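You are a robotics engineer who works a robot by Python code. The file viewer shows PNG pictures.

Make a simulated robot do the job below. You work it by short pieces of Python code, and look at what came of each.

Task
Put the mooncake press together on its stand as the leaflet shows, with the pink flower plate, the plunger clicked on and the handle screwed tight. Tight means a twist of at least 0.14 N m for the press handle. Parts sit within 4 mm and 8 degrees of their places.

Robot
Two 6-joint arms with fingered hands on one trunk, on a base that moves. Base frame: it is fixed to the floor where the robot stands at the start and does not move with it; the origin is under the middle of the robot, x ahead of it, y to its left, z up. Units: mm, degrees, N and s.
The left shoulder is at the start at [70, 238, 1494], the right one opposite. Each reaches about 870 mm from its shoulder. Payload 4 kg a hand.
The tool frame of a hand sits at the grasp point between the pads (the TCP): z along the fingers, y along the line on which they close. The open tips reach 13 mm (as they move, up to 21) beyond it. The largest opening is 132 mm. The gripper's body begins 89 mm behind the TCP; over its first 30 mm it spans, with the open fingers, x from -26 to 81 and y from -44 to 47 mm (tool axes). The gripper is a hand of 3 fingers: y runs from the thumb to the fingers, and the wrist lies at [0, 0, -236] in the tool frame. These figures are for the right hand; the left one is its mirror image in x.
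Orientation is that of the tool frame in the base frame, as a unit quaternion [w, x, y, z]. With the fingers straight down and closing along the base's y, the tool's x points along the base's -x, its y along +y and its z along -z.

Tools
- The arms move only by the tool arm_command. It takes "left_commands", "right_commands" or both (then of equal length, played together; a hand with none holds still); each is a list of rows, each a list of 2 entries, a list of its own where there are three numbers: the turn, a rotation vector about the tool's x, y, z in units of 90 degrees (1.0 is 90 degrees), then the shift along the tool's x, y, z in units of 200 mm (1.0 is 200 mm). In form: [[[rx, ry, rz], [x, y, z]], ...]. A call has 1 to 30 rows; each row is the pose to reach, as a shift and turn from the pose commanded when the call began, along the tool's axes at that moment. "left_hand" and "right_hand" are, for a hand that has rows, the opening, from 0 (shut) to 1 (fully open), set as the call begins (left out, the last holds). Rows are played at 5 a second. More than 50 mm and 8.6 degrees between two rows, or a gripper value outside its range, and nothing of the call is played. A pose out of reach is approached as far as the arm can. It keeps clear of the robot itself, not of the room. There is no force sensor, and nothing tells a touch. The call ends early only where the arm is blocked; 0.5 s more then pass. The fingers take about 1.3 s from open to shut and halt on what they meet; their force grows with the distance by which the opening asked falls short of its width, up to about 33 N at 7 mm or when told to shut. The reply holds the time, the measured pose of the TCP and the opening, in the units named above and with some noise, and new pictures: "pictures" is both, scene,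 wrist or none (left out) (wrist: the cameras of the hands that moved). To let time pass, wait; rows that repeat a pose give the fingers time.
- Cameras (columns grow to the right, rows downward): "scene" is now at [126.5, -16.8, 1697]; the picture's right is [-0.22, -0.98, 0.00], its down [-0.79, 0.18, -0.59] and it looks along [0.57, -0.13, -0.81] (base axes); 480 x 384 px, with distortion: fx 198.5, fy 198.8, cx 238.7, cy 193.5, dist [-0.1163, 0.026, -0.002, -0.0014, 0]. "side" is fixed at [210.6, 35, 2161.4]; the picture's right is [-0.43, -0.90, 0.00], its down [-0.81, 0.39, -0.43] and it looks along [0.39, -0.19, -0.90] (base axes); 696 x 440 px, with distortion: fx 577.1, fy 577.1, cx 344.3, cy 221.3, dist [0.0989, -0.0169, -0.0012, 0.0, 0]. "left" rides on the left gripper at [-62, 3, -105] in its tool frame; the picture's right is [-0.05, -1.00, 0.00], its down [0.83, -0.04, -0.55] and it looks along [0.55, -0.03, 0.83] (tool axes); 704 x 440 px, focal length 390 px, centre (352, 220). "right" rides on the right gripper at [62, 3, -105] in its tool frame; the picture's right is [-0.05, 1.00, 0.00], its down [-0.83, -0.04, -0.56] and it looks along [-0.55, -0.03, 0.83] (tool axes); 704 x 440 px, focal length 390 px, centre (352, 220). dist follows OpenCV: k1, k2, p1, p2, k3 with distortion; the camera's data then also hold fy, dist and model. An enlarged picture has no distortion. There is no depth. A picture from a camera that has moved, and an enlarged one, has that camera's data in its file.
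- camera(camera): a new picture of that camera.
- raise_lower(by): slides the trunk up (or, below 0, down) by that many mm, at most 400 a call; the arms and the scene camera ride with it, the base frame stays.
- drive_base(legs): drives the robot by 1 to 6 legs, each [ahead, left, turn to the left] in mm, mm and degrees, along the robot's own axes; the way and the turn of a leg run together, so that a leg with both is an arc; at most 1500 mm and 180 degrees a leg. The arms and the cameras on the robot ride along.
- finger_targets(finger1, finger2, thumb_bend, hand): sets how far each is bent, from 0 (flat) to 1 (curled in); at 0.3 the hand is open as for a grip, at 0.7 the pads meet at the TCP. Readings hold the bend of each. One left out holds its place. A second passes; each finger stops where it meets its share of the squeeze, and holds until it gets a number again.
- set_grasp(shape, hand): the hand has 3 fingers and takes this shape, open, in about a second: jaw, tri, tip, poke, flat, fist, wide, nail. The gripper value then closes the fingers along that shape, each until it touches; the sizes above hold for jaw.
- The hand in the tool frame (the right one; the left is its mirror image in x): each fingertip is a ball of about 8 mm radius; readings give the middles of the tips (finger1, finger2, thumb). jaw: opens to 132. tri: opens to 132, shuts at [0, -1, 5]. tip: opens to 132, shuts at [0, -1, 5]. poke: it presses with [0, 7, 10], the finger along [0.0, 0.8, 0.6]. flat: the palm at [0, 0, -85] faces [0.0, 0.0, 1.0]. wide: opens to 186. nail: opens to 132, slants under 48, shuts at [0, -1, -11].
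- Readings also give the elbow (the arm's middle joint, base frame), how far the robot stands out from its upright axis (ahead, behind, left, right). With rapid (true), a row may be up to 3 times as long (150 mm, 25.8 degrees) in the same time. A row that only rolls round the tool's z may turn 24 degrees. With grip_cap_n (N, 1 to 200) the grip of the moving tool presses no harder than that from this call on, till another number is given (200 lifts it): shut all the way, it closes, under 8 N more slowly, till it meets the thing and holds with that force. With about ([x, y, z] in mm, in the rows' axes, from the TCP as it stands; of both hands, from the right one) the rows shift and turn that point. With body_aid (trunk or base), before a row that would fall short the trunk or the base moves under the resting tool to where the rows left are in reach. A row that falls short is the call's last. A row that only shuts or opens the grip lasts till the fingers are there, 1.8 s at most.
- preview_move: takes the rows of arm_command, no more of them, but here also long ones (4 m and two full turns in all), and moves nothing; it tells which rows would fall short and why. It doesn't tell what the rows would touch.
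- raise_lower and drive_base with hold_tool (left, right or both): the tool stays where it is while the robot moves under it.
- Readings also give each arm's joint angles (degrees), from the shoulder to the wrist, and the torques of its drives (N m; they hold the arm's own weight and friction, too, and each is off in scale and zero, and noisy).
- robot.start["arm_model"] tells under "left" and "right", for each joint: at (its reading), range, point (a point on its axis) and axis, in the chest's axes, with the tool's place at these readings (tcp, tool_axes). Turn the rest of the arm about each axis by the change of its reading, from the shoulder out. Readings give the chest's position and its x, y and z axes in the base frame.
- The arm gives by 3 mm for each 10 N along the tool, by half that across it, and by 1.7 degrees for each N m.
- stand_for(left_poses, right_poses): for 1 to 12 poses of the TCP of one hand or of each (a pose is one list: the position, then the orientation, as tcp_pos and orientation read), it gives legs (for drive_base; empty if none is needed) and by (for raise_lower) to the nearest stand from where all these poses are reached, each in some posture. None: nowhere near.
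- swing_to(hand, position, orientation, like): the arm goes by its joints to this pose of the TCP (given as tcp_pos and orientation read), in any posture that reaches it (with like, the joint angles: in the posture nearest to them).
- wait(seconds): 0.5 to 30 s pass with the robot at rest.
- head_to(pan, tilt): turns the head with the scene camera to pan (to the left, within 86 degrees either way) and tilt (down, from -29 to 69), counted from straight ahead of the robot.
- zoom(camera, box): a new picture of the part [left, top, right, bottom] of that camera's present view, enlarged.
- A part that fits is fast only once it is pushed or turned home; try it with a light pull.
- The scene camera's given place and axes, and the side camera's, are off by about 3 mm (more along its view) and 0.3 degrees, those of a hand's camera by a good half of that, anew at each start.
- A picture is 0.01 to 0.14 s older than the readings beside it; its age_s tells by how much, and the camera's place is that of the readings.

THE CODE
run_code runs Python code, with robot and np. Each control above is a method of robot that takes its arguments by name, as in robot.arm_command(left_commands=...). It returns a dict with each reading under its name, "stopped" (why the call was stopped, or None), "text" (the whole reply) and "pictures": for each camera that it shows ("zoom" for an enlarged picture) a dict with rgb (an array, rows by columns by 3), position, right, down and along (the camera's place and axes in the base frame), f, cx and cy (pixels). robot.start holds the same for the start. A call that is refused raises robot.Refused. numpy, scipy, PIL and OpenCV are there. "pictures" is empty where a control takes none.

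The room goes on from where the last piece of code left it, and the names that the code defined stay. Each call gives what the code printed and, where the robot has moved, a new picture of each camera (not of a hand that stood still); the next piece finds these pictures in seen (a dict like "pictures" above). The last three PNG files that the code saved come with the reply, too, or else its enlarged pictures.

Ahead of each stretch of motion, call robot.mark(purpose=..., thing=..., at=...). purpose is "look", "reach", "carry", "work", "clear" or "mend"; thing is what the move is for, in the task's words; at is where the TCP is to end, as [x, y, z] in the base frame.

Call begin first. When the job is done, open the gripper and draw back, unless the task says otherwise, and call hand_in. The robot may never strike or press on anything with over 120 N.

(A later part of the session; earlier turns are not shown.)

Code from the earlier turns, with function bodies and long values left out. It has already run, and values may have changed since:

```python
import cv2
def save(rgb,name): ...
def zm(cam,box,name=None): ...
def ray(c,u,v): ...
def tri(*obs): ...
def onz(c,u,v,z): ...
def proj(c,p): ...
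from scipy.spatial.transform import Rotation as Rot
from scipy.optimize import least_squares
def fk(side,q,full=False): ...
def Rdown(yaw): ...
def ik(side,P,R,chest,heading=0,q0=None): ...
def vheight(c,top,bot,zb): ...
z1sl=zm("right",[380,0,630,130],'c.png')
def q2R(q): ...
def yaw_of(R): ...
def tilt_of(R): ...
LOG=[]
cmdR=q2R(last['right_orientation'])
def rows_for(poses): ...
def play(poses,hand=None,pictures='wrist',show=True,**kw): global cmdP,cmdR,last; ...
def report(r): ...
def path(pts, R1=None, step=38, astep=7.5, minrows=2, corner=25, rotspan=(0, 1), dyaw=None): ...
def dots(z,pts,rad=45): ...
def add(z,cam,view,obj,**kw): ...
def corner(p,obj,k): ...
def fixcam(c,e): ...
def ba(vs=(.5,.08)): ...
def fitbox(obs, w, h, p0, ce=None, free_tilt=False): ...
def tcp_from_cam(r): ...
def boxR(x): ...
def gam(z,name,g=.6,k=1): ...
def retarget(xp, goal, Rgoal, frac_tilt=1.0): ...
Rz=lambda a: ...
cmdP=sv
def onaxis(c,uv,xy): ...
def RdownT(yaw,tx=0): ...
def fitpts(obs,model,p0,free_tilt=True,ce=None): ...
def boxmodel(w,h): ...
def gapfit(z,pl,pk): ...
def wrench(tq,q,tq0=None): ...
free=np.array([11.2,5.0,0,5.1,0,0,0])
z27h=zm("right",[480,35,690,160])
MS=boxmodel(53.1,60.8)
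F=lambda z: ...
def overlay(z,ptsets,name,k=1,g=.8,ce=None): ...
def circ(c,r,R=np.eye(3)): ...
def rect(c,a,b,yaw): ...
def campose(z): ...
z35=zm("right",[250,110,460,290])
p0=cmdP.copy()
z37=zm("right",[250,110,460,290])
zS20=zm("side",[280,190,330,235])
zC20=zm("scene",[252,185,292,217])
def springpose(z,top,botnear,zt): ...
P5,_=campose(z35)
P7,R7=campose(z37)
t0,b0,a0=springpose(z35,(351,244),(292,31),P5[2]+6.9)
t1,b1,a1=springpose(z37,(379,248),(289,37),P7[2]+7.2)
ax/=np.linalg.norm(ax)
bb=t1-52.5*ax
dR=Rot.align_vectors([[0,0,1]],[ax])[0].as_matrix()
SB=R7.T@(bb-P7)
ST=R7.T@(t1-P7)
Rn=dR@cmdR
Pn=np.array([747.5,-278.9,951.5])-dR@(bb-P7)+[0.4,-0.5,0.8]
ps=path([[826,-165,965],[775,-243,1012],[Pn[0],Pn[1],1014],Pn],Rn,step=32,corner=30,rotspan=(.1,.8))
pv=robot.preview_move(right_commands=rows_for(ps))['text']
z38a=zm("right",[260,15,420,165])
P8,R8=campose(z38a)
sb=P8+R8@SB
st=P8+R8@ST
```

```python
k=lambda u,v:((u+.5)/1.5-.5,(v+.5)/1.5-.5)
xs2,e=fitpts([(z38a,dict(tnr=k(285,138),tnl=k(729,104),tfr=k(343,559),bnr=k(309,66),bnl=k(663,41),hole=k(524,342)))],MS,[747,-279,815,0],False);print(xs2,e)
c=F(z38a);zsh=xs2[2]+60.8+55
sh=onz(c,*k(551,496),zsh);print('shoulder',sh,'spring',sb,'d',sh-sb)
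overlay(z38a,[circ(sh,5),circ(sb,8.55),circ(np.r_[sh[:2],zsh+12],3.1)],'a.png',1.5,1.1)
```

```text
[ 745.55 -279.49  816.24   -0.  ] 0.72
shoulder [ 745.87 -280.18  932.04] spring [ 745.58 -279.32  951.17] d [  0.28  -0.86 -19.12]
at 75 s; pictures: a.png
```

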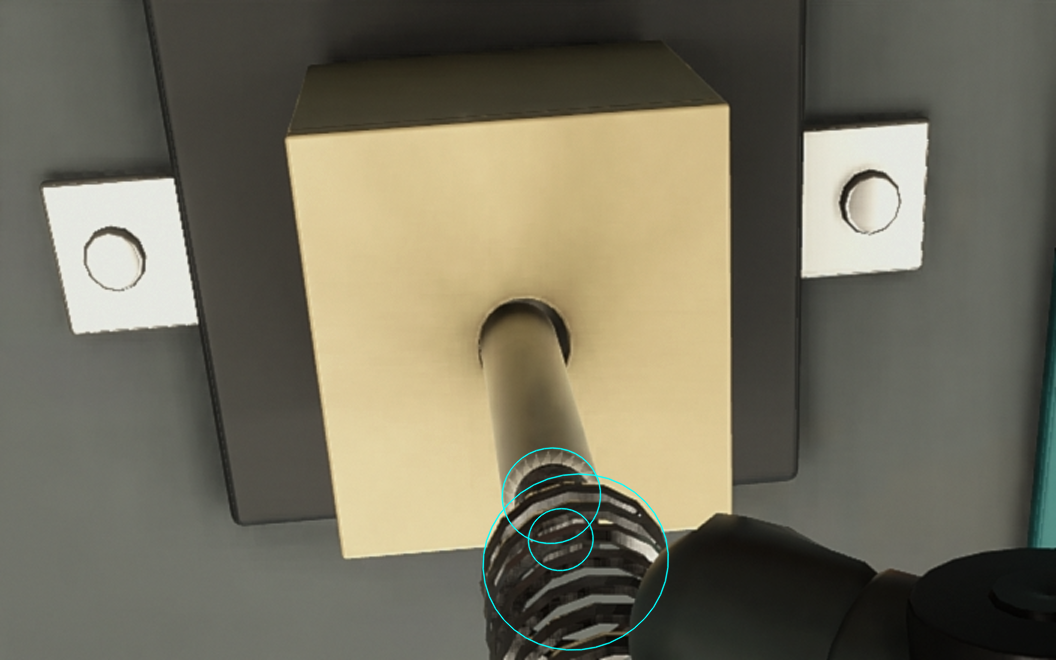

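```python
p0=cmdP.copy()
r=play([(p0+[0.0,-0.85,d],cmdR) for d in (-2,-6,-11,-17,-24,-33,-44,-55,-64,-70,-73.8)])
print(wrench(LOG[-1]['tq'],LOG[-1]['q'],free))
z39=zm("right",[230,60,480,320]);gam(z39,'a.png',.9)
zS22=zm("side",[335,185,400,245]);gam(zS22,'b.png',.8)
zC22=zm("scene",[286,190,326,222]);gam(zC22,'c.png',.8)
```

```text
t 77.8 stopped None cmd [ 747.71 -285.22  923.41] 0.01 tcp [746.7, -285.0, 924.3] yaw -0.11 tilt [-0.11  5.15] gap 9.5
   tips [[12.8, 13.2, 3.9], [-11.0, 13.6, 4.7], [0.0, -12.2, 4.1]] q [17.9, 26.8, 0.0, 75.6, 30.6, -95.5, -95.9] tq [9.57, 6.39, -0.08, 4.36, 0.1, 0.04, 0.0] chest [249.4, 124.6, 1424.5]
[1.6  2.07 1.33]
at 78 s; pictures: scene, right, side, a.png, b.png, c.png
```

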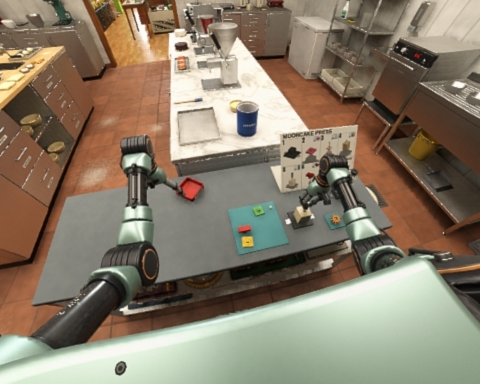

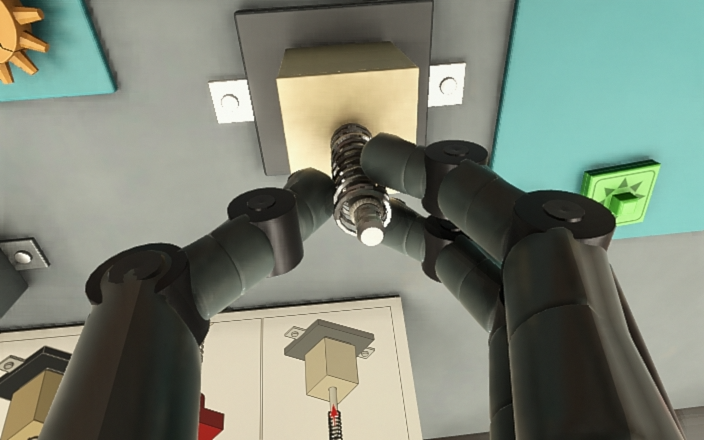

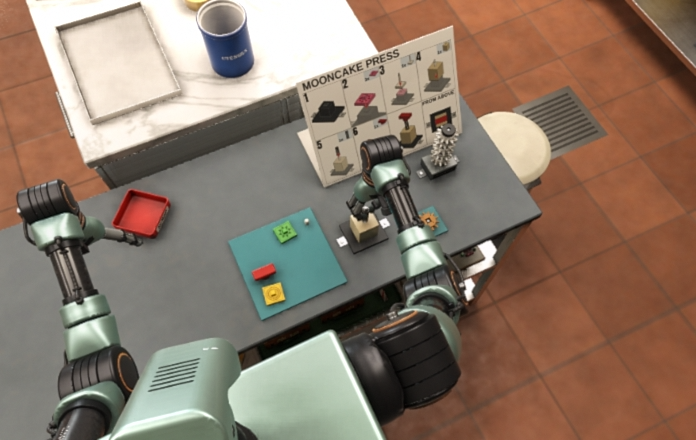

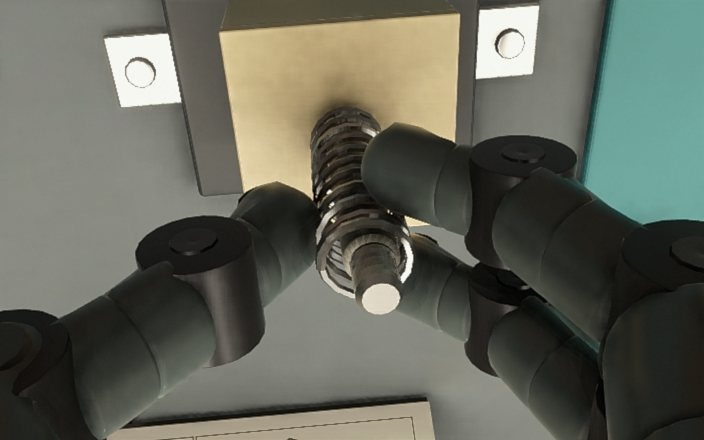

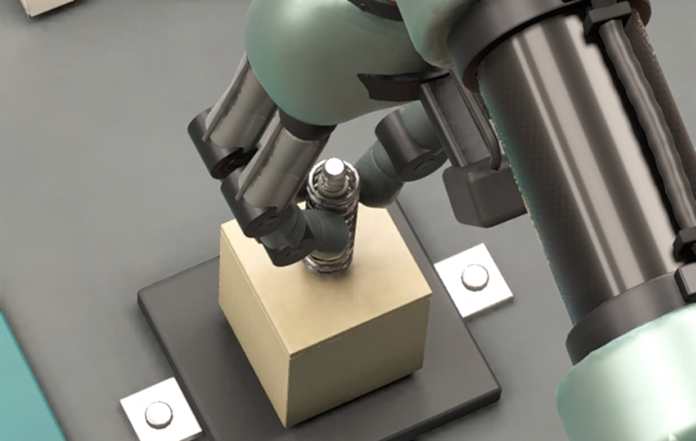

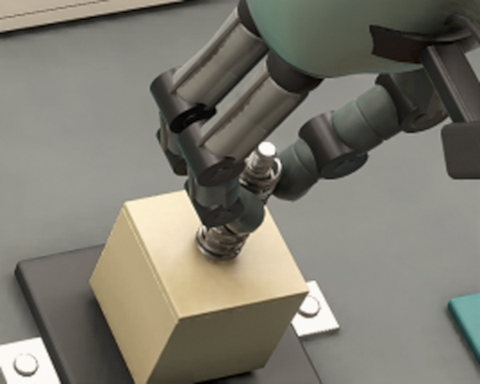

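```python
robot.mark(purpose="clear",thing="spring",at=[747.7,-285,975])
r=play([(cmdP,cmdR)],hand=0.32)
z40=zm("right",[230,30,480,290]);gam(z40,'a.png',.9,1.5)
HC=np.array([747,-5.2,832]);HY=-2
overlay(z27h,[rect(HC,21,53,HY),rect(HC-[0,0,11],23.5,55.5,HY),circ([747,-5.2,807],11)],'b.png')
overlay(z1sl,[rect(HC,21,53,HY),rect(HC-[0,0,11],23.5,55.5,HY),circ([747,-5.2,807],11)],'c.png')
```

```text
t 79.1 stopped None cmd [ 747.71 -285.22  923.41] 0.01 tcp [747.1, -285.3, 922.4] yaw -0.10 tilt [-0.22  5.15] gap 41.7
   tips [[11.6, 28.9, 4.6], [-11.7, 29.2, 4.6], [0.0, -30.5, 3.4]] q [17.7, 26.8, 0.0, 75.6, 30.7, -95.3, -95.9] tq [10.76, 6.32, 0.16, 5.06, 0.06, -0.09, 0.0] chest [249.8, 124.3, 1424.5]
at 79 s; pictures: scene, right, side, a.png, b.png, c.png
```

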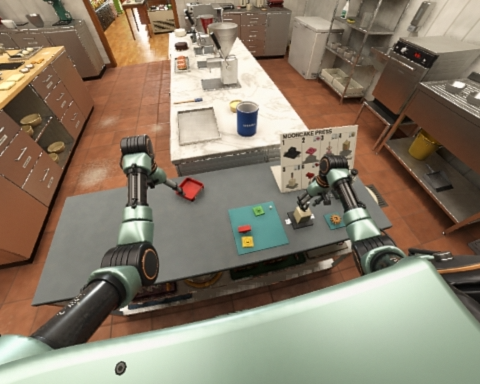

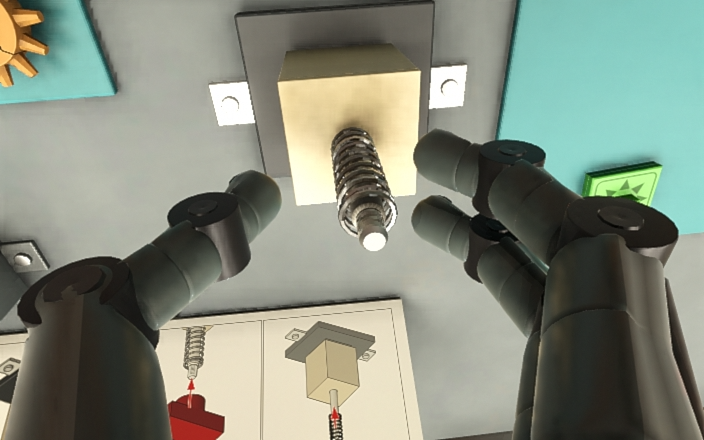

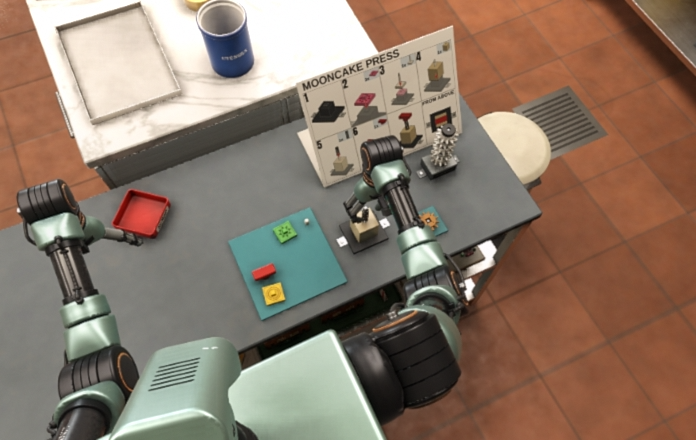

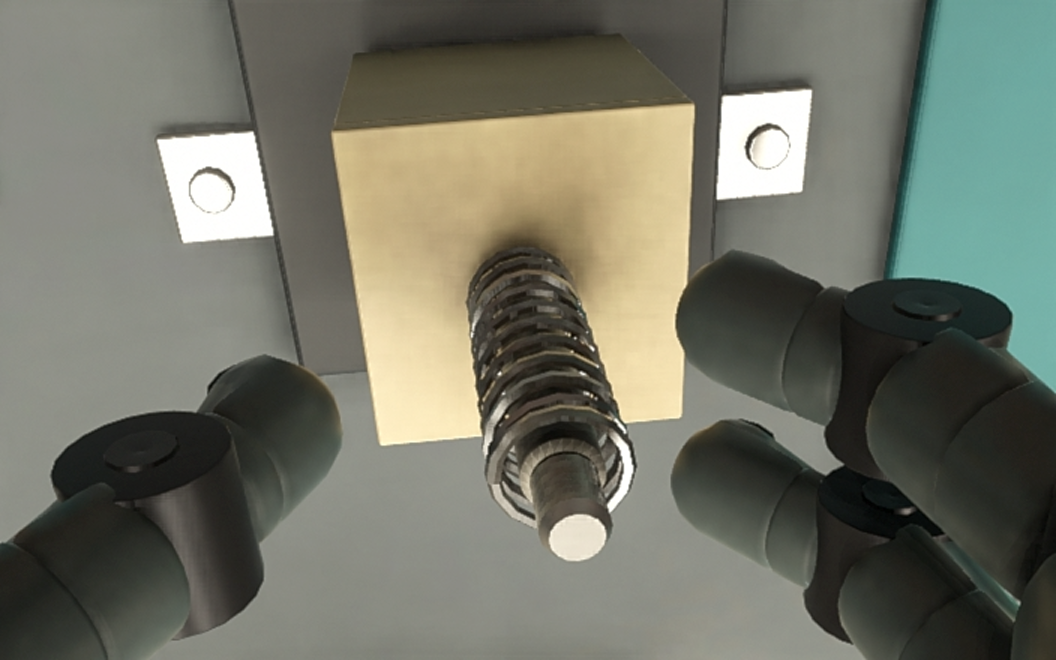

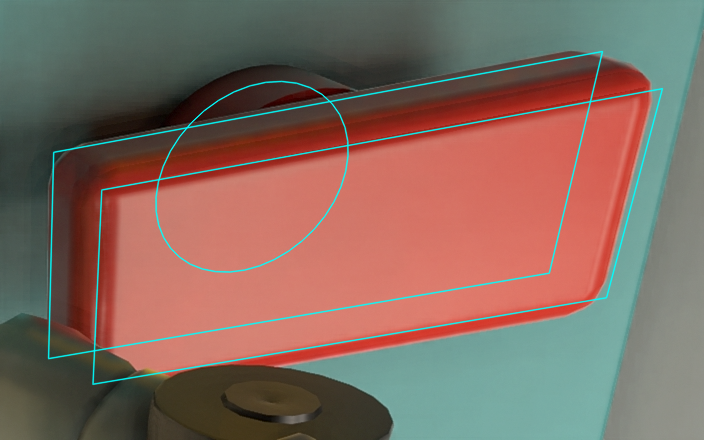

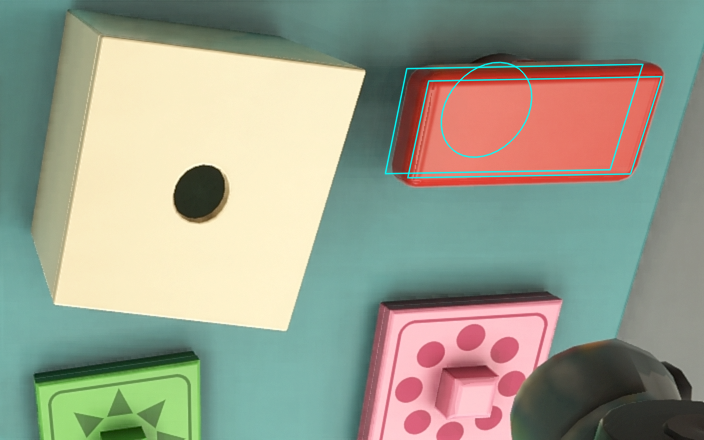

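```python
xs3,e=fitpts([(z40,dict(tnr=k(332,130),tnl=k(695,103),tfr=k(380,445),tfl=k(682,417),bnr=k(353,54),bnl=k(621,34)))],MS,[747,-279,815,0],False);print(xs3,e)
c=F(z40);tip=onz(c,*k(578,537),xs3[2]+60.8+67.2);print('tip',tip,tip-xs3[:3],'dia',57/1.5*((tip-c['position'])@c['along'])/c['f'])
print('screws',onz(c,*k(211,192),xs3[2]-8.2),onz(c,*k(769,149),xs3[2]-8.2))
robot.mark(purpose="reach",thing="handle",at=[747.3,-5,830])
ps=path([[747.7,-286,984],[747.5,-150,965],[747.3,-5,925],[747.3,-5,872]],RdownT(-92,1.0),step=38,corner=25,rotspan=(.14,.95))
print(np.array([np.r_[p,yaw_of(R)] for p,R in ps]));pv=robot.preview_move(right_commands=rows_for(ps))['text'];print(pv)
if 'every row' in pv:
    r=play(ps)
    z41=zm("right",[250,40,450,240]);gam(z41,'a.png',.8,1.5)
    zC23=zm("scene",[225,205,270,241]);gam(zC23,'b.png',.7)
    zL23=zm("left",[610,130,704,230]);gam(zL23,'c.png',.7)
```

```text
[ 746.97 -278.28  817.62   -0.08] 0.41
tip [ 747.08 -278.81  945.62] [  0.11  -0.54 128.  ] dia 5.921482163855771
screws [ 747.25 -339.9   809.42] [ 747.74 -217.36  809.42]
[[ 747.71 -285.29  929.23    0.01]
 [ 747.71 -285.4   937.94    0.01]
 [ 747.71 -285.55  949.47    0.01]
 [ 747.7  -285.48  963.65    0.01]
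 [ 747.69 -278.22  978.     -0.95]
 [ 747.66 -259.93  980.36   -6.53]
 [ 747.63 -239.35  977.48  -12.69]
 [ 747.6  -217.2   974.39  -19.31]
 [ 747.56 -193.85  971.13  -26.3 ]
 [ 747.53 -169.69  967.71  -33.53]
 [ 747.49 -145.29  963.16  -40.89]
 [ 747.46 -121.24  957.06  -48.24]
 [ 747.43  -97.71  950.58  -55.47]
 [ 747.4   -74.98  944.3   -62.46]
 [ 747.37  -53.42  938.36  -69.08]
 [ 747.34  -33.39  932.83  -75.24]
 [ 747.32  -16.18  925.47  -80.83]
 [ 747.3    -6.74  912.08  -85.76]
 [ 747.3    -5.    898.07  -89.96]
 [ 747.3    -5.    886.54  -92.  ]
 [ 747.3    -5.    877.82  -92.  ]
 [ 747.3    -5.    872.    -92.  ]]
right hand would fall short: row 16, 17, 18, 19, 20, 21, 22 (row 16: the arm would meet the robot's body; short by 17.0 mm and 5.0 degrees; no clear posture reaches the last pose from here; it does with the base 71.0 mm ahead and 71.0 to the left; it does with the tool turned by [1.0, 15.0, 0.0] degrees about the base axes; with body_aid the robot looks for a place from which the rows are in reach)
right fingertips at the last pose, as now bent (base frame): [[776.0, 6.0, 867.0], [775.0, -18.0, 867.0], [717.0, -4.0, 867.0]]
at 79 s; pictures: scene, side
```

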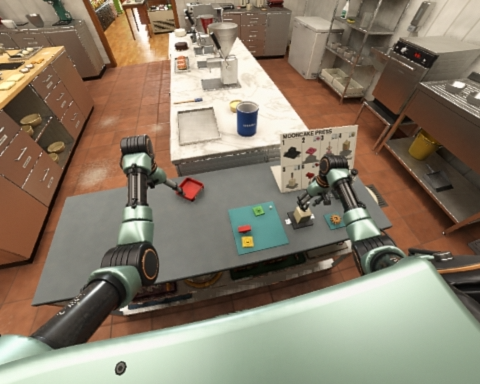

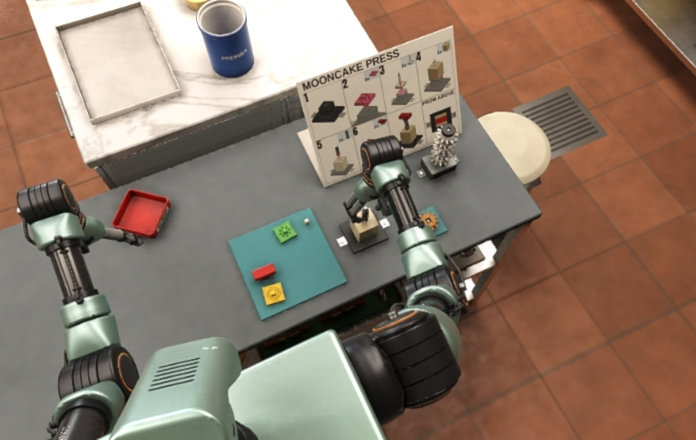

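```python
for D in (0,20,35,50,65):
    ps=path([[747.7,-286,984],[747.5,-150-D/2,965],[747.3,-5-D,915],[747.3,-5-D,829]],RdownT(-92,1.0),step=38,corner=25,rotspan=(.14,.9))
    print(D,robot.preview_move(right_commands=rows_for(ps))['text'][:150])
for D in (50,65):
    for y in (-90,-180,-265,75):
        print(D,y,*ik('right',[747.5,-279,965],Rdown(y),np.array([249.5,124.5+D,1424.]),q0=[20,25,0,80,25,-100,-93-y]))
```

```text
0 right hand would fall short: row 16, 17, 18, 19, 20, 21, 22, 23, 24 (row 16: the arm would meet the robot's body; short by 11.0 mm and 3.0 degrees; no
20 right hand would fall short: row 17, 18, 19, 20, 21, 22, 23, 24 (row 17: the arm would meet the robot's body; short by 16.0 mm and 5.0 degrees; the la
35 right hand would fall short: row 18, 19, 20, 21, 22 (row 18: the arm would meet the robot's body; short by 18.0 mm and 6.0 degrees; another posture of
50 every row is in reach
right fingertips at the last pose, as now bent (base frame): [[776.0, -44.0, 824.0], [775.0, -68.0, 824.0], [717.0, -54.0, 824.0
65 every row is in reach
right fingertips at the last pose, as now bent (base frame): [[776.0, -59.0, 824.0], [775.0, -83.0, 824.0], [717.0, -69.0, 824.0
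50 -90 [ 19.53  31.28   0.    77.75  29.7  -99.14  -6.4 ] 3.478646697584886e-13
50 -180 [ 19.53  31.28   0.    77.75  29.7  -99.14  83.6 ] 4.053118519888765e-13
50 -265 [ 19.53  31.28   0.    77.76  29.71 -99.14 168.6 ] 5.442538336758062e-13
50 75 [  19.53   31.28    0.     77.76   29.71  -99.14 -171.4 ] 3.45457102875214e-11
65 -90 [ 20.12  32.76   0.    75.69  30.87 -98.11  -7.76] 1.4343619553496798e-13
65 -180 [ 20.12  32.76   0.    75.69  30.87 -98.11  82.23] 3.167364532741166e-13
65 -265 [ 20.11  32.77   0.    75.69  30.88 -98.11 167.24] 4.1569916913344225e-13
65 75 [  19.61   32.92    0.     76.5    31.08  -98.12 -172.  ] 2.7977806627996573
at 79 s; pictures: scene, side
```

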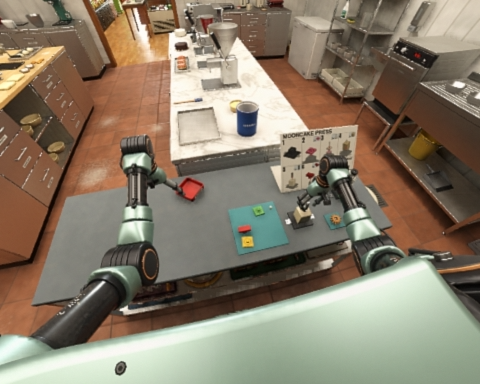

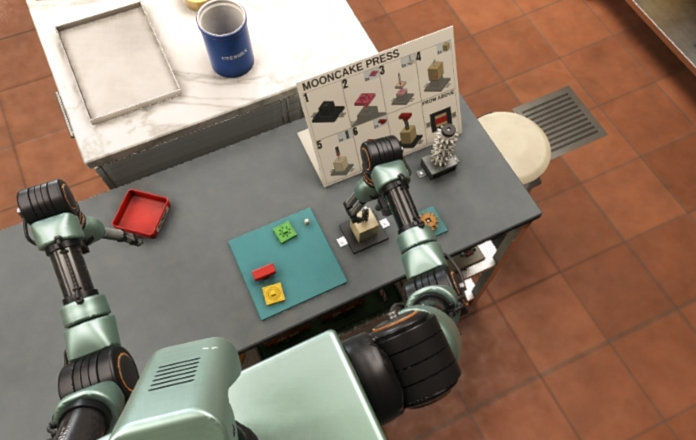

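```python
ps=path([[747.7,-286,984],[747.5,-180,965],[747.3,-70,915],[747.3,-70,875]],RdownT(-92,1.0),step=38,corner=25,rotspan=(.17,1))
pv=robot.preview_move(right_commands=rows_for(ps))['text'];print(pv)
if 'every row' in pv:
    r=play(ps);Pa=np.array(r['right_tcp_pos']);Ra=q2R(r['right_orientation'])
    zpre=zm("right",[250,0,450,200])
    r=robot.drive_base(legs=[[0,65,0]]);last=r
    Pb=np.array(r['right_tcp_pos']);Rb_=q2R(r['right_orientation'])
    dyaw=yaw_of(Rb_)-yaw_of(Ra);print('moved',Pb-Pa,dyaw,r['robot x, y, heading'])
    cmdP=cmdP+(Pb-Pa);cmdR=Rz(dyaw)@cmdR
    report(r)
    z41=zm("right",[250,40,450,240]);gam(z41,'a.png',.8,1.5)
    zC23=zm("scene",[235,205,285,245]);gam(zC23,'b.png',.7)
```

```text
every row is in reach
right fingertips at the last pose, as now bent (base frame): [[776.0, -59.0, 870.0], [775.0, -83.0, 870.0], [717.0, -69.0, 870.0]]
t 83.8 stopped None cmd [747.3 -70.  875. ] -92.0 tcp [745.4, -68.4, 873.2] yaw -91.78 tilt [0.81 0.15] gap 41.7
   tips [[11.6, 28.9, 4.6], [-11.7, 29.2, 4.6], [0.0, -30.5, 3.4]] q [14.3, -6.1, 0.0, 79.1, -5.9, -92.4, 3.0] tq [10.39, -2.27, 0.04, 5.57, -0.04, 0.07, 0.01] chest [249.1, 125.5, 1423.4]
moved [ 0.1 67.3  2.3] -0.1631294588078589 [246.4, 189.2, 0.2]
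t 85.4 stopped None cmd [747.4  -2.7 877.3] -92.16 tcp [745.5, -1.1, 875.5] yaw -91.94 tilt [ 0.97 -0.02] gap 41.7
   tips [[11.6, 28.9, 4.6], [-11.7, 29.2, 4.6], [0.0, -30.5, 3.4]] q [14.3, -6.1, 0.0, 79.1, -5.9, -92.4, 2.9] tq [10.84, -1.12, -0.12, 5.15, -0.09, -0.02, 0.02] chest [249.9, 194.1, 1423.2]
at 85 s; pictures: scene, right, left, side, a.png, b.png
```

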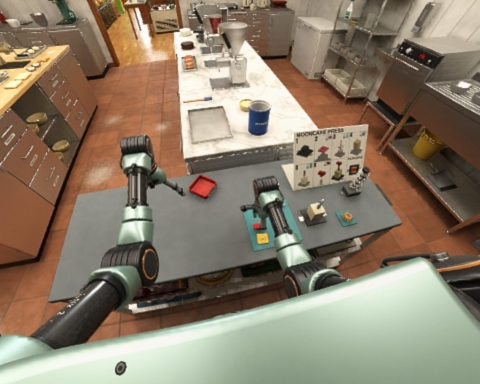

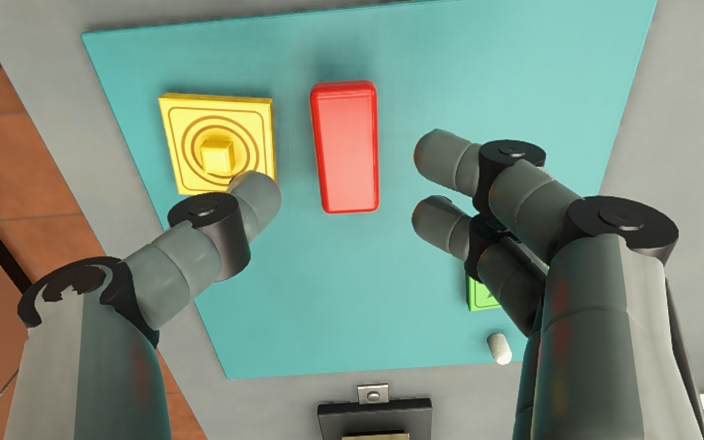

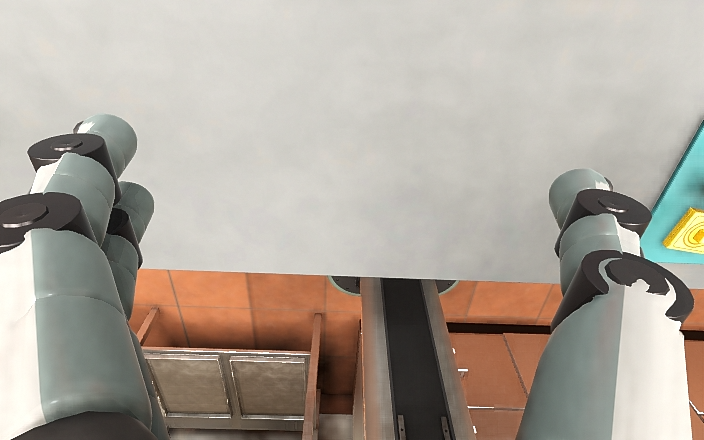

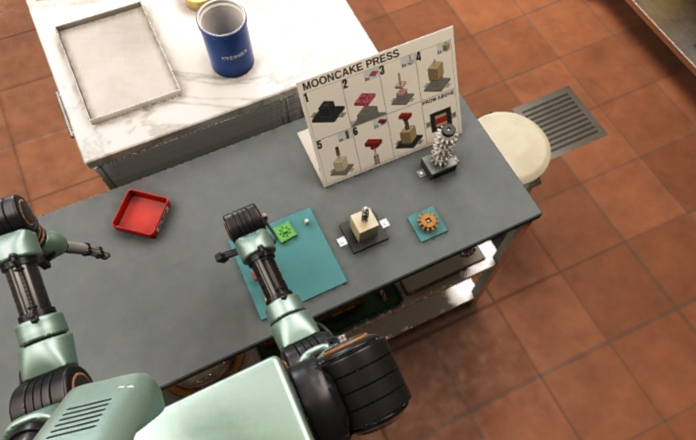

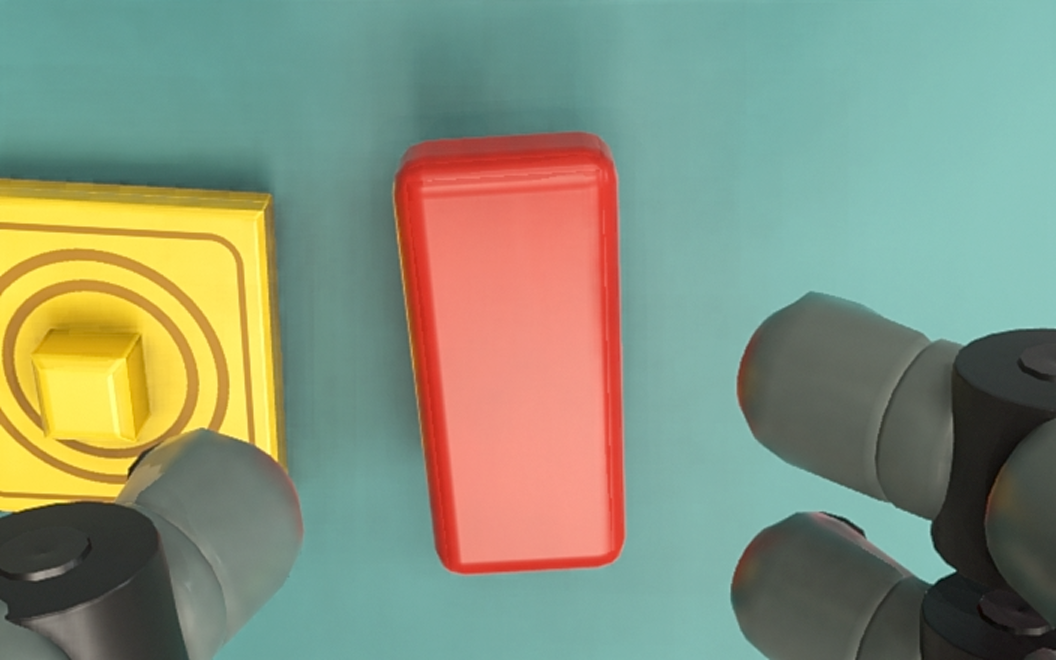

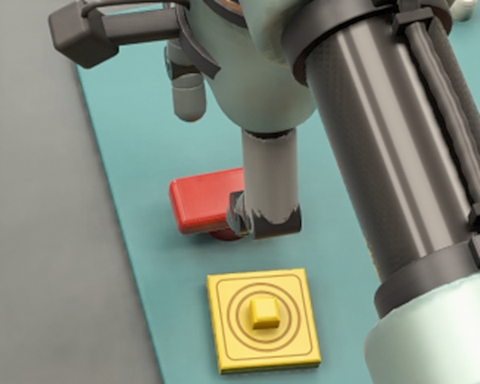

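```python
def redmask(z,seed):
    im=z['rgb'].astype(float);m=((im[...,0]>1.35*im[...,1])&(im[...,0]>1.3*im[...,2])&(im[...,0]>35)&(im[...,1]<1.25*im[...,2]+25)).astype(np.uint8)
    m=cv2.morphologyEx(m,cv2.MORPH_OPEN,np.ones((3,3)));n,lab=cv2.connectedComponents(m);return (lab==lab[seed[1],seed[0]])
def support(mask,angs):
    v,u=np.nonzero(mask);return np.array([np.max(u*np.cos(a)+v*np.sin(a))+.5 for a in angs])
def barsupport(c,P,Rb,dims,angs):
    L,W,H,rr=dims;C=np.array([P+Rb@[sx*(W/2-rr),sy*(L/2-rr),-rr-sz*(H-2*rr)] for sx in(-1,1) for sy in(-1,1) for sz in(0,1)])
    A=np.array([c['right'],c['down'],c['along']]);Q=(C-c['position'])@A.T;out=[]
    for a in angs:
        s=Q[:,0]*np.cos(a)+Q[:,1]*np.sin(a);th=np.arctan2(s,Q[:,2])+np.arcsin(rr/np.hypot(s,Q[:,2]))
        out.append(np.max(np.tan(th))*c['f']+c['cx']*np.cos(a)+c['cy']*np.sin(a))
    return np.array(out)
A36=np.radians(np.arange(0,360,5.))
V=[(F(z41),redmask(z41,(345,240)),A36),(F(z1sl),redmask(z1sl,(530,130)),A36[(A36<np.radians(255))|(A36>np.radians(280))]),(F(z27h),redmask(z27h,(400,230)),np.radians(np.r_[-75:78:5.]))]
SUP=[support(m,a) for c,m,a in V]
def f(x):
    return np.concatenate([(barsupport(c,x[:3]+(x[8+3*i:11+3*i]),Rz(x[3]),x[4:8],a)-s)*((x[:3]-c['position'])@c['along'])/c['f']/.25 for i,((c,m,a),s) in enumerate(zip(V,SUP))]+[x[8:]/.7*3])
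s=least_squares(f,np.r_[747,-5,832,-2,55,25,12,3,np.zeros(9)],loss='soft_l1');print(s.x,np.sqrt(np.mean(s.fun**2)))
HD=s.x[4:8];hx=s.x[:3]+s.x[8:11];hyaw=s.x[3]
Pm,Rm=campose(z41);print(hx,Pm,hx-Pm)
ims=[cv2.resize((z['rgb']*(0.5+0.5*m[...,None])).astype(np.uint8),(528,330)) for z,(c,m,a) in zip((z41,z1sl,z27h),V)]
save(np.hstack(ims),'a.png')
```

```text
[746.85  -5.56 833.53  -1.46  55.27  25.59  14.48   3.89  -0.81  -0.01  -0.12   0.11   0.6    0.6    0.15  -0.47  -0.13] 0.4942563868374617
[746.04  -5.57 833.4 ] [746.35  -0.55 874.14] [ -0.31  -5.02 -40.73]
at 85 s; pictures: a.png
```

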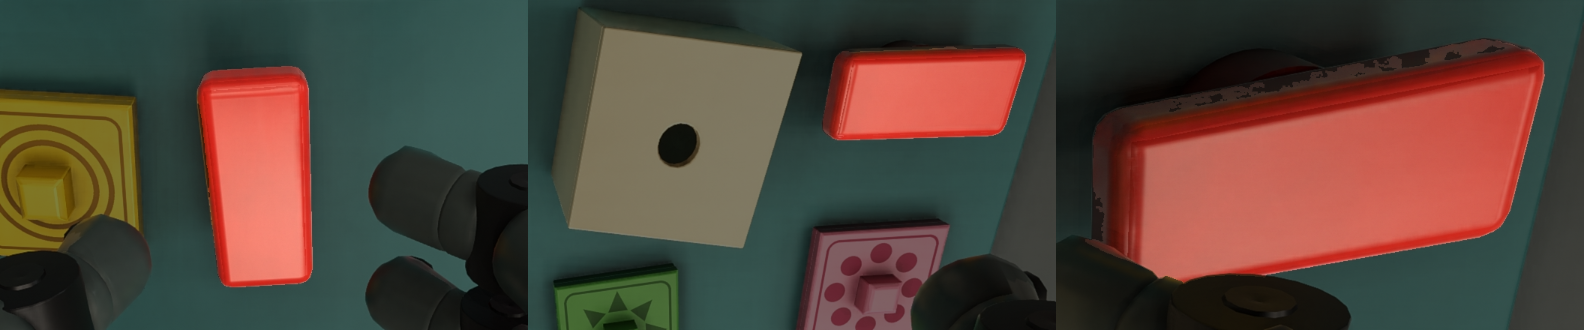

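```python
d=hx-Pm
Rn=RdownT(yaw_of(cmdR)+(-90+hyaw-yaw_of(Rm)),1.0)
r=play(path([cmdP+[d[0]+0.2,d[1],d[2]-3.6]],Rn,step=14),hand=0.29)
z42=zm("right",[230,70,470,290]);gam(z42,'a.png',.8,1.5)
def fitbar(z,seed,p0,tilt=False,angs=A36,show=None):
    c=F(z);m=redmask(z,seed);s0=support(m,angs)
    def f(x): return (barsupport(c,x[:3],boxR(x),HD,angs)-s0)*((x[:3]-c['position'])@c['along'])/c['f']/.2
    s=least_squares(f,np.r_[p0,[0,0] if tilt else []],loss='soft_l1')
    if show: save((z['rgb']*(0.5+0.5*m[...,None])).astype(np.uint8),show)
    return s.x,np.sqrt(np.mean(s.fun**2)).round(2)
x,e=fitbar(z42,(345,220),[747,-5,833,-1.5]);Pm,Rm=campose(z42);print(x,e,Rm.T@(x[:3]-Pm),yaw_of(Rm))
```

```text
t 87.0 stopped None cmd [747.29  -7.72 832.97] -91.86 tcp [746.1, -8.7, 830.0] yaw -91.38 tilt [0.81 0.15] gap 39.4
   tips [[12.5, 27.1, 4.7], [-12.4, 27.2, 5.1], [0.2, -28.0, 4.0]] q [15.4, -4.9, 0.0, 69.7, -4.7, -84.1, 3.0] tq [10.54, -1.88, -0.15, 4.91, 0.05, 0.01, -0.02] chest [248.5, 189.2, 1423.6]
[744.52  -6.28 833.06  -1.37] 0.26 [ 2.7  -0.71 -4.11] -91.24168650463177
at 87 s; pictures: scene, right, left, side, a.png
```

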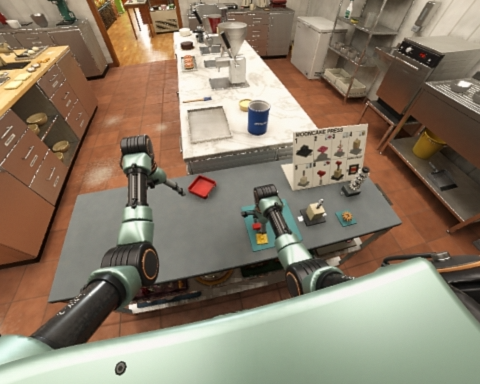

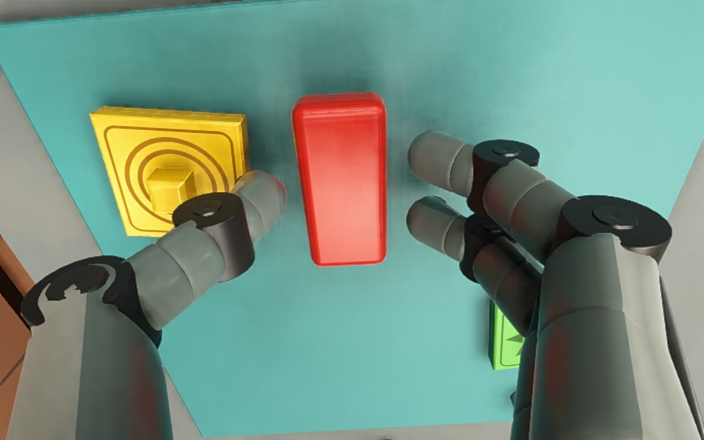

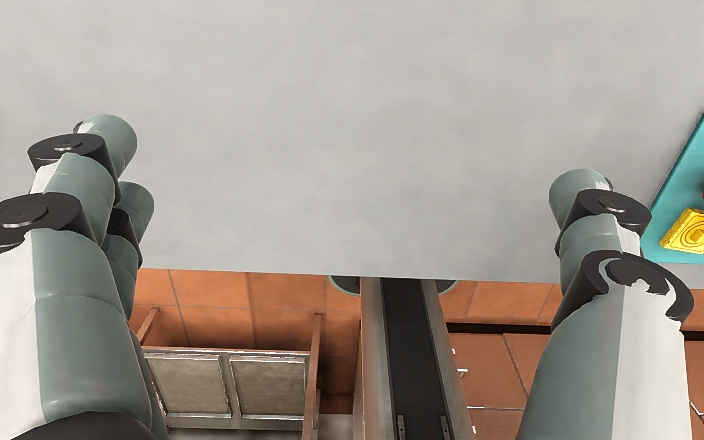

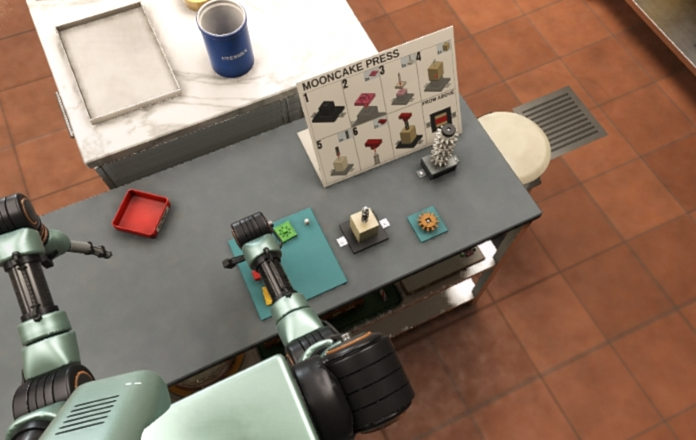

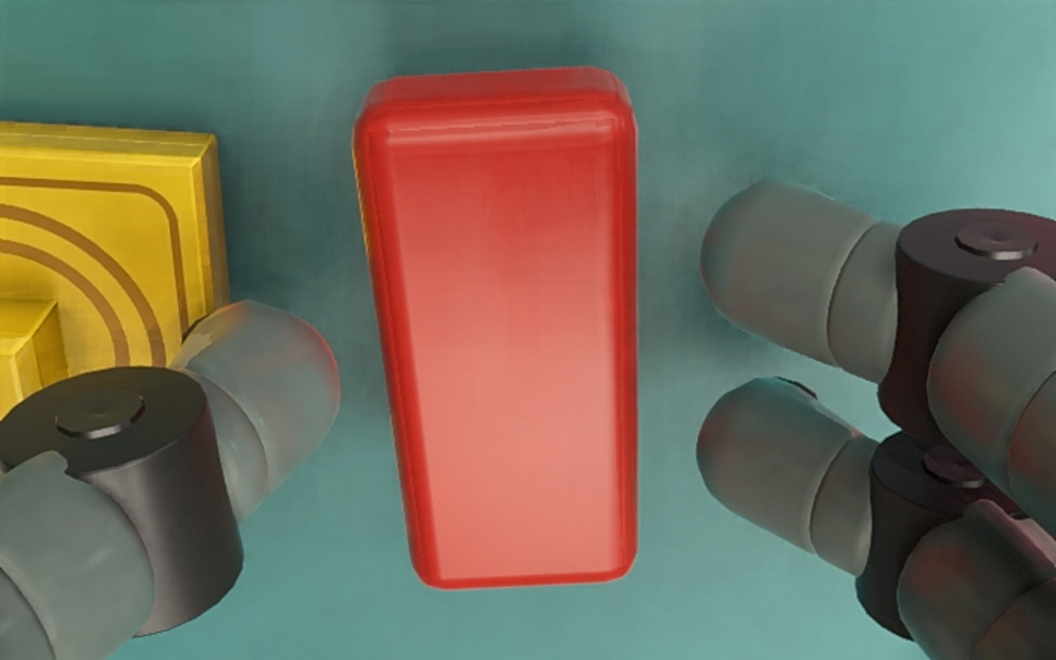

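```python
d=Rm.T@(x[:3]-Pm)
r=play([(cmdP+cmdR@[d[0],d[1],-0.3],cmdR)],show=False,pictures='none')
r=play([(cmdP,cmdR)],hand=0,grip_cap_n=14)
z43=zm("right",[230,70,470,290]);gam(z43,'a.png',.8,1.5)
x,e=fitbar(z43,(345,220),[747,-5,833,-1.5],True,show='b.png');Pm,Rm=campose(z43);print(x,e,Rm.T@(x[:3]-Pm),yaw_of(Rm))
```

```text
t 88.8 stopped None cmd [746.66  -5.   833.26] -91.86 tcp [747.1, -6.0, 831.7] yaw -91.30 tilt [ 0.81 -0.01] gap 22.5
   tips [[11.9, 18.1, 4.7], [-11.6, 18.7, 5.1], [0.1, -20.7, 4.1]] q [15.3, -5.2, 0.0, 69.9, -5.1, -84.3, 3.1] tq [10.9, -2.05, -0.12, 5.62, 0.05, 0.08, 0.02] chest [248.5, 189.4, 1423.6]
[743.94  -6.17 834.38  -0.07   1.68   0.35] 1.41 [ 0.18 -0.88 -4.08] -91.28263011667525
at 89 s; pictures: scene, right, side, a.png, b.png
```

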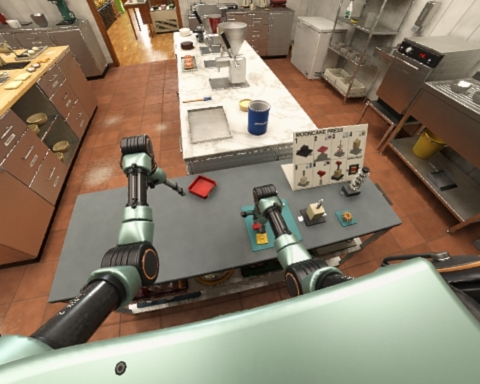

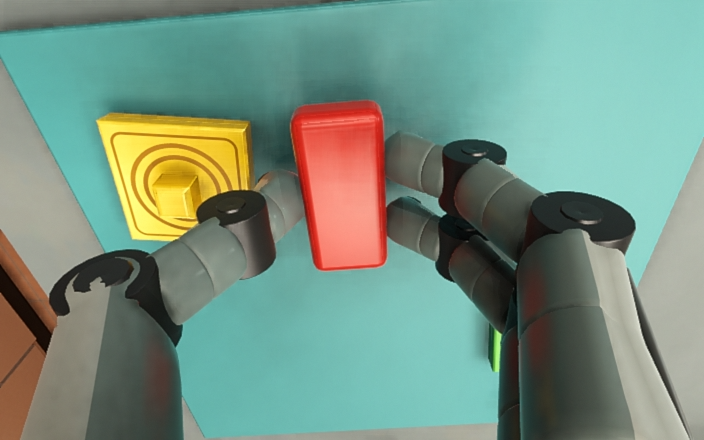

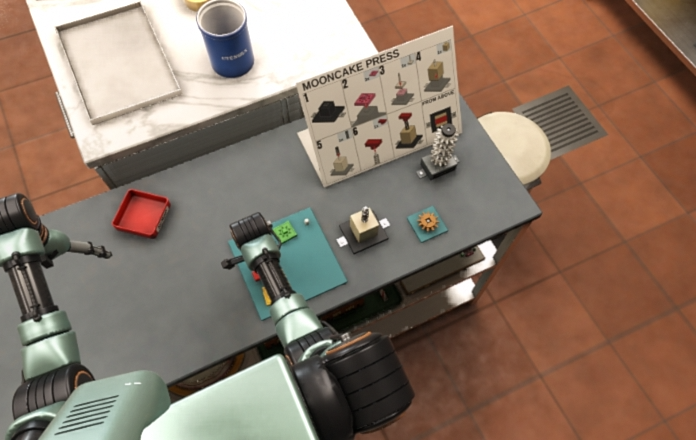

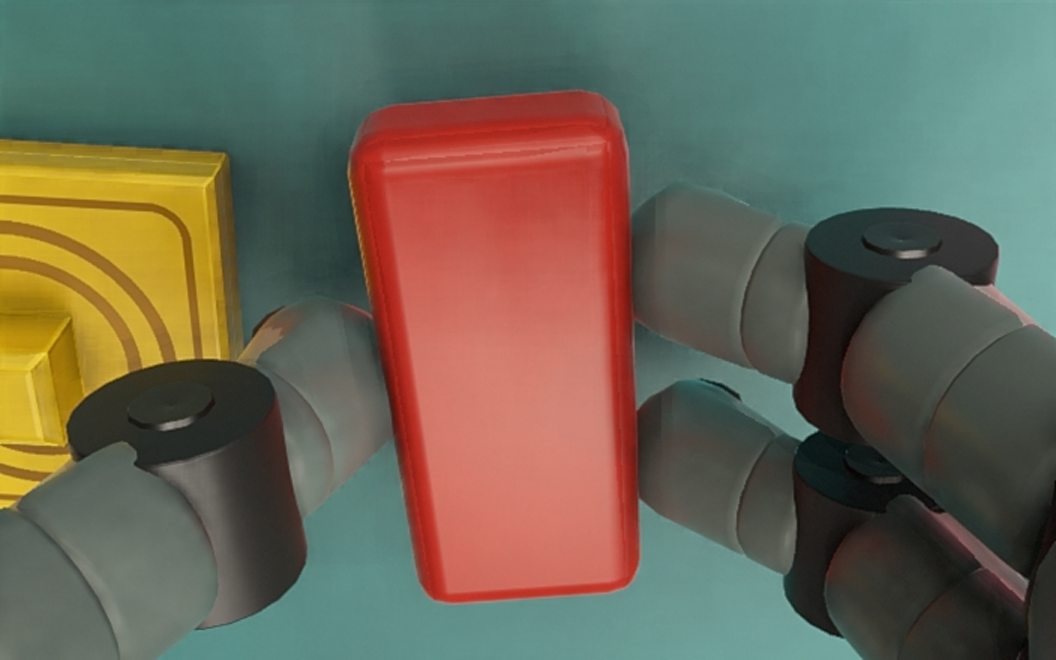

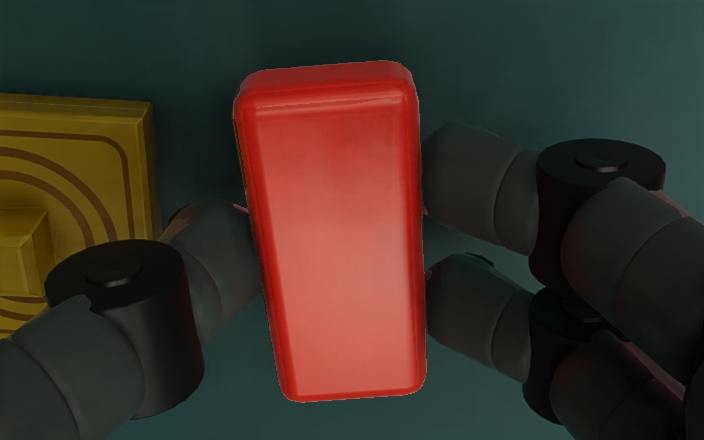

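```python
def redmask(z,seed):
    im=z['rgb'].astype(float);m=((im[...,0]>1.35*im[...,1])&(im[...,0]>1.3*im[...,2])&(im[...,0]>35)&(im[...,1]<1.25*im[...,2]+25)).astype(np.uint8)
    m=cv2.morphologyEx(m,cv2.MORPH_OPEN,cv2.getStructuringElement(cv2.MORPH_ELLIPSE,(21,21)));n,lab=cv2.connectedComponents(m);return (lab==lab[seed[1],seed[0]])
x,e=fitbar(z43,(345,220),[747,-5,833,-1.5],True);Pm,Rm=campose(z43);print(x,e,Rm.T@(x[:3]-Pm),yaw_of(Rm))
x0,e=fitbar(z42,(345,220),[747,-5,833,-1.5],True);print(x0,e)
robot.mark(purpose="carry",thing="handle",at=[747.5,-279.5,962])
Rn=RdownT(-90.5,1.0)
ps=path([[746.7,-6,905],[747.8,-190,992],[748.8,-279,994],[748.8,-279,975.5]],Rn,step=34,corner=30,rotspan=(.2,.8))
print(np.array([p for p,R in ps]));pv=robot.preview_move(right_commands=rows_for(ps))['text'];print(pv)
if 'every row' in pv:
    r=play(ps)
    z44=zm("right",[230,70,470,290]);gam(z44,'a.png',.8)
    z44a=zm("right",[240,10,450,160]);gam(z44a,'b.png',.9,1.5)
    zS24=zm("side",[335,180,400,245]);gam(zS24,'c.png',.8)
```

```text
[743.94  -6.25 833.98  -0.12   1.15   0.39] 0.27 [ 0.1  -0.89 -3.68] -91.28263011667525
[744.58  -6.29 832.94  -1.38  -0.23   0.38] 0.28
[[ 746.67   -5.12  841.71]
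 [ 746.67   -5.31  855.39]
 [ 746.68   -5.57  874.  ]
 [ 746.72  -10.31  896.35]
 [ 746.83  -28.56  915.43]
 [ 747.    -55.39  928.35]
 [ 747.17  -84.16  941.96]
 [ 747.34 -113.88  956.01]
 [ 747.52 -143.59  970.06]
 [ 747.7  -172.52  983.31]
 [ 747.94 -201.23  990.99]
 [ 748.23 -227.96  992.85]
 [ 748.49 -251.    993.34]
 [ 748.69 -269.53  991.99]
 [ 748.8  -279.    983.95]
 [ 748.8  -279.    975.5 ]]
every row is in reach
right fingertips at the last pose, as now bent (base frame): [[767.0, -269.0, 967.0], [768.0, -293.0, 967.0], [728.0, -281.0, 967.0]]
t 92.5 stopped None cmd [ 748.8 -279.   975.5] -90.5 tcp [750.1, -281.4, 971.3] yaw -90.16 tilt [0.97 0.16] gap 22.1
   tips [[11.5, 16.4, 4.8], [-11.4, 18.3, 4.8], [-0.3, -20.2, 4.7]] q [19.3, 34.1, 0.0, 78.0, 32.6, -98.1, -6.5] tq [10.84, 6.82, -0.22, 4.53, 0.02, 0.0, 0.07] chest [249.8, 188.5, 1423.5]
at 93 s; pictures: scene, right, side, a.png, b.png, c.png
```

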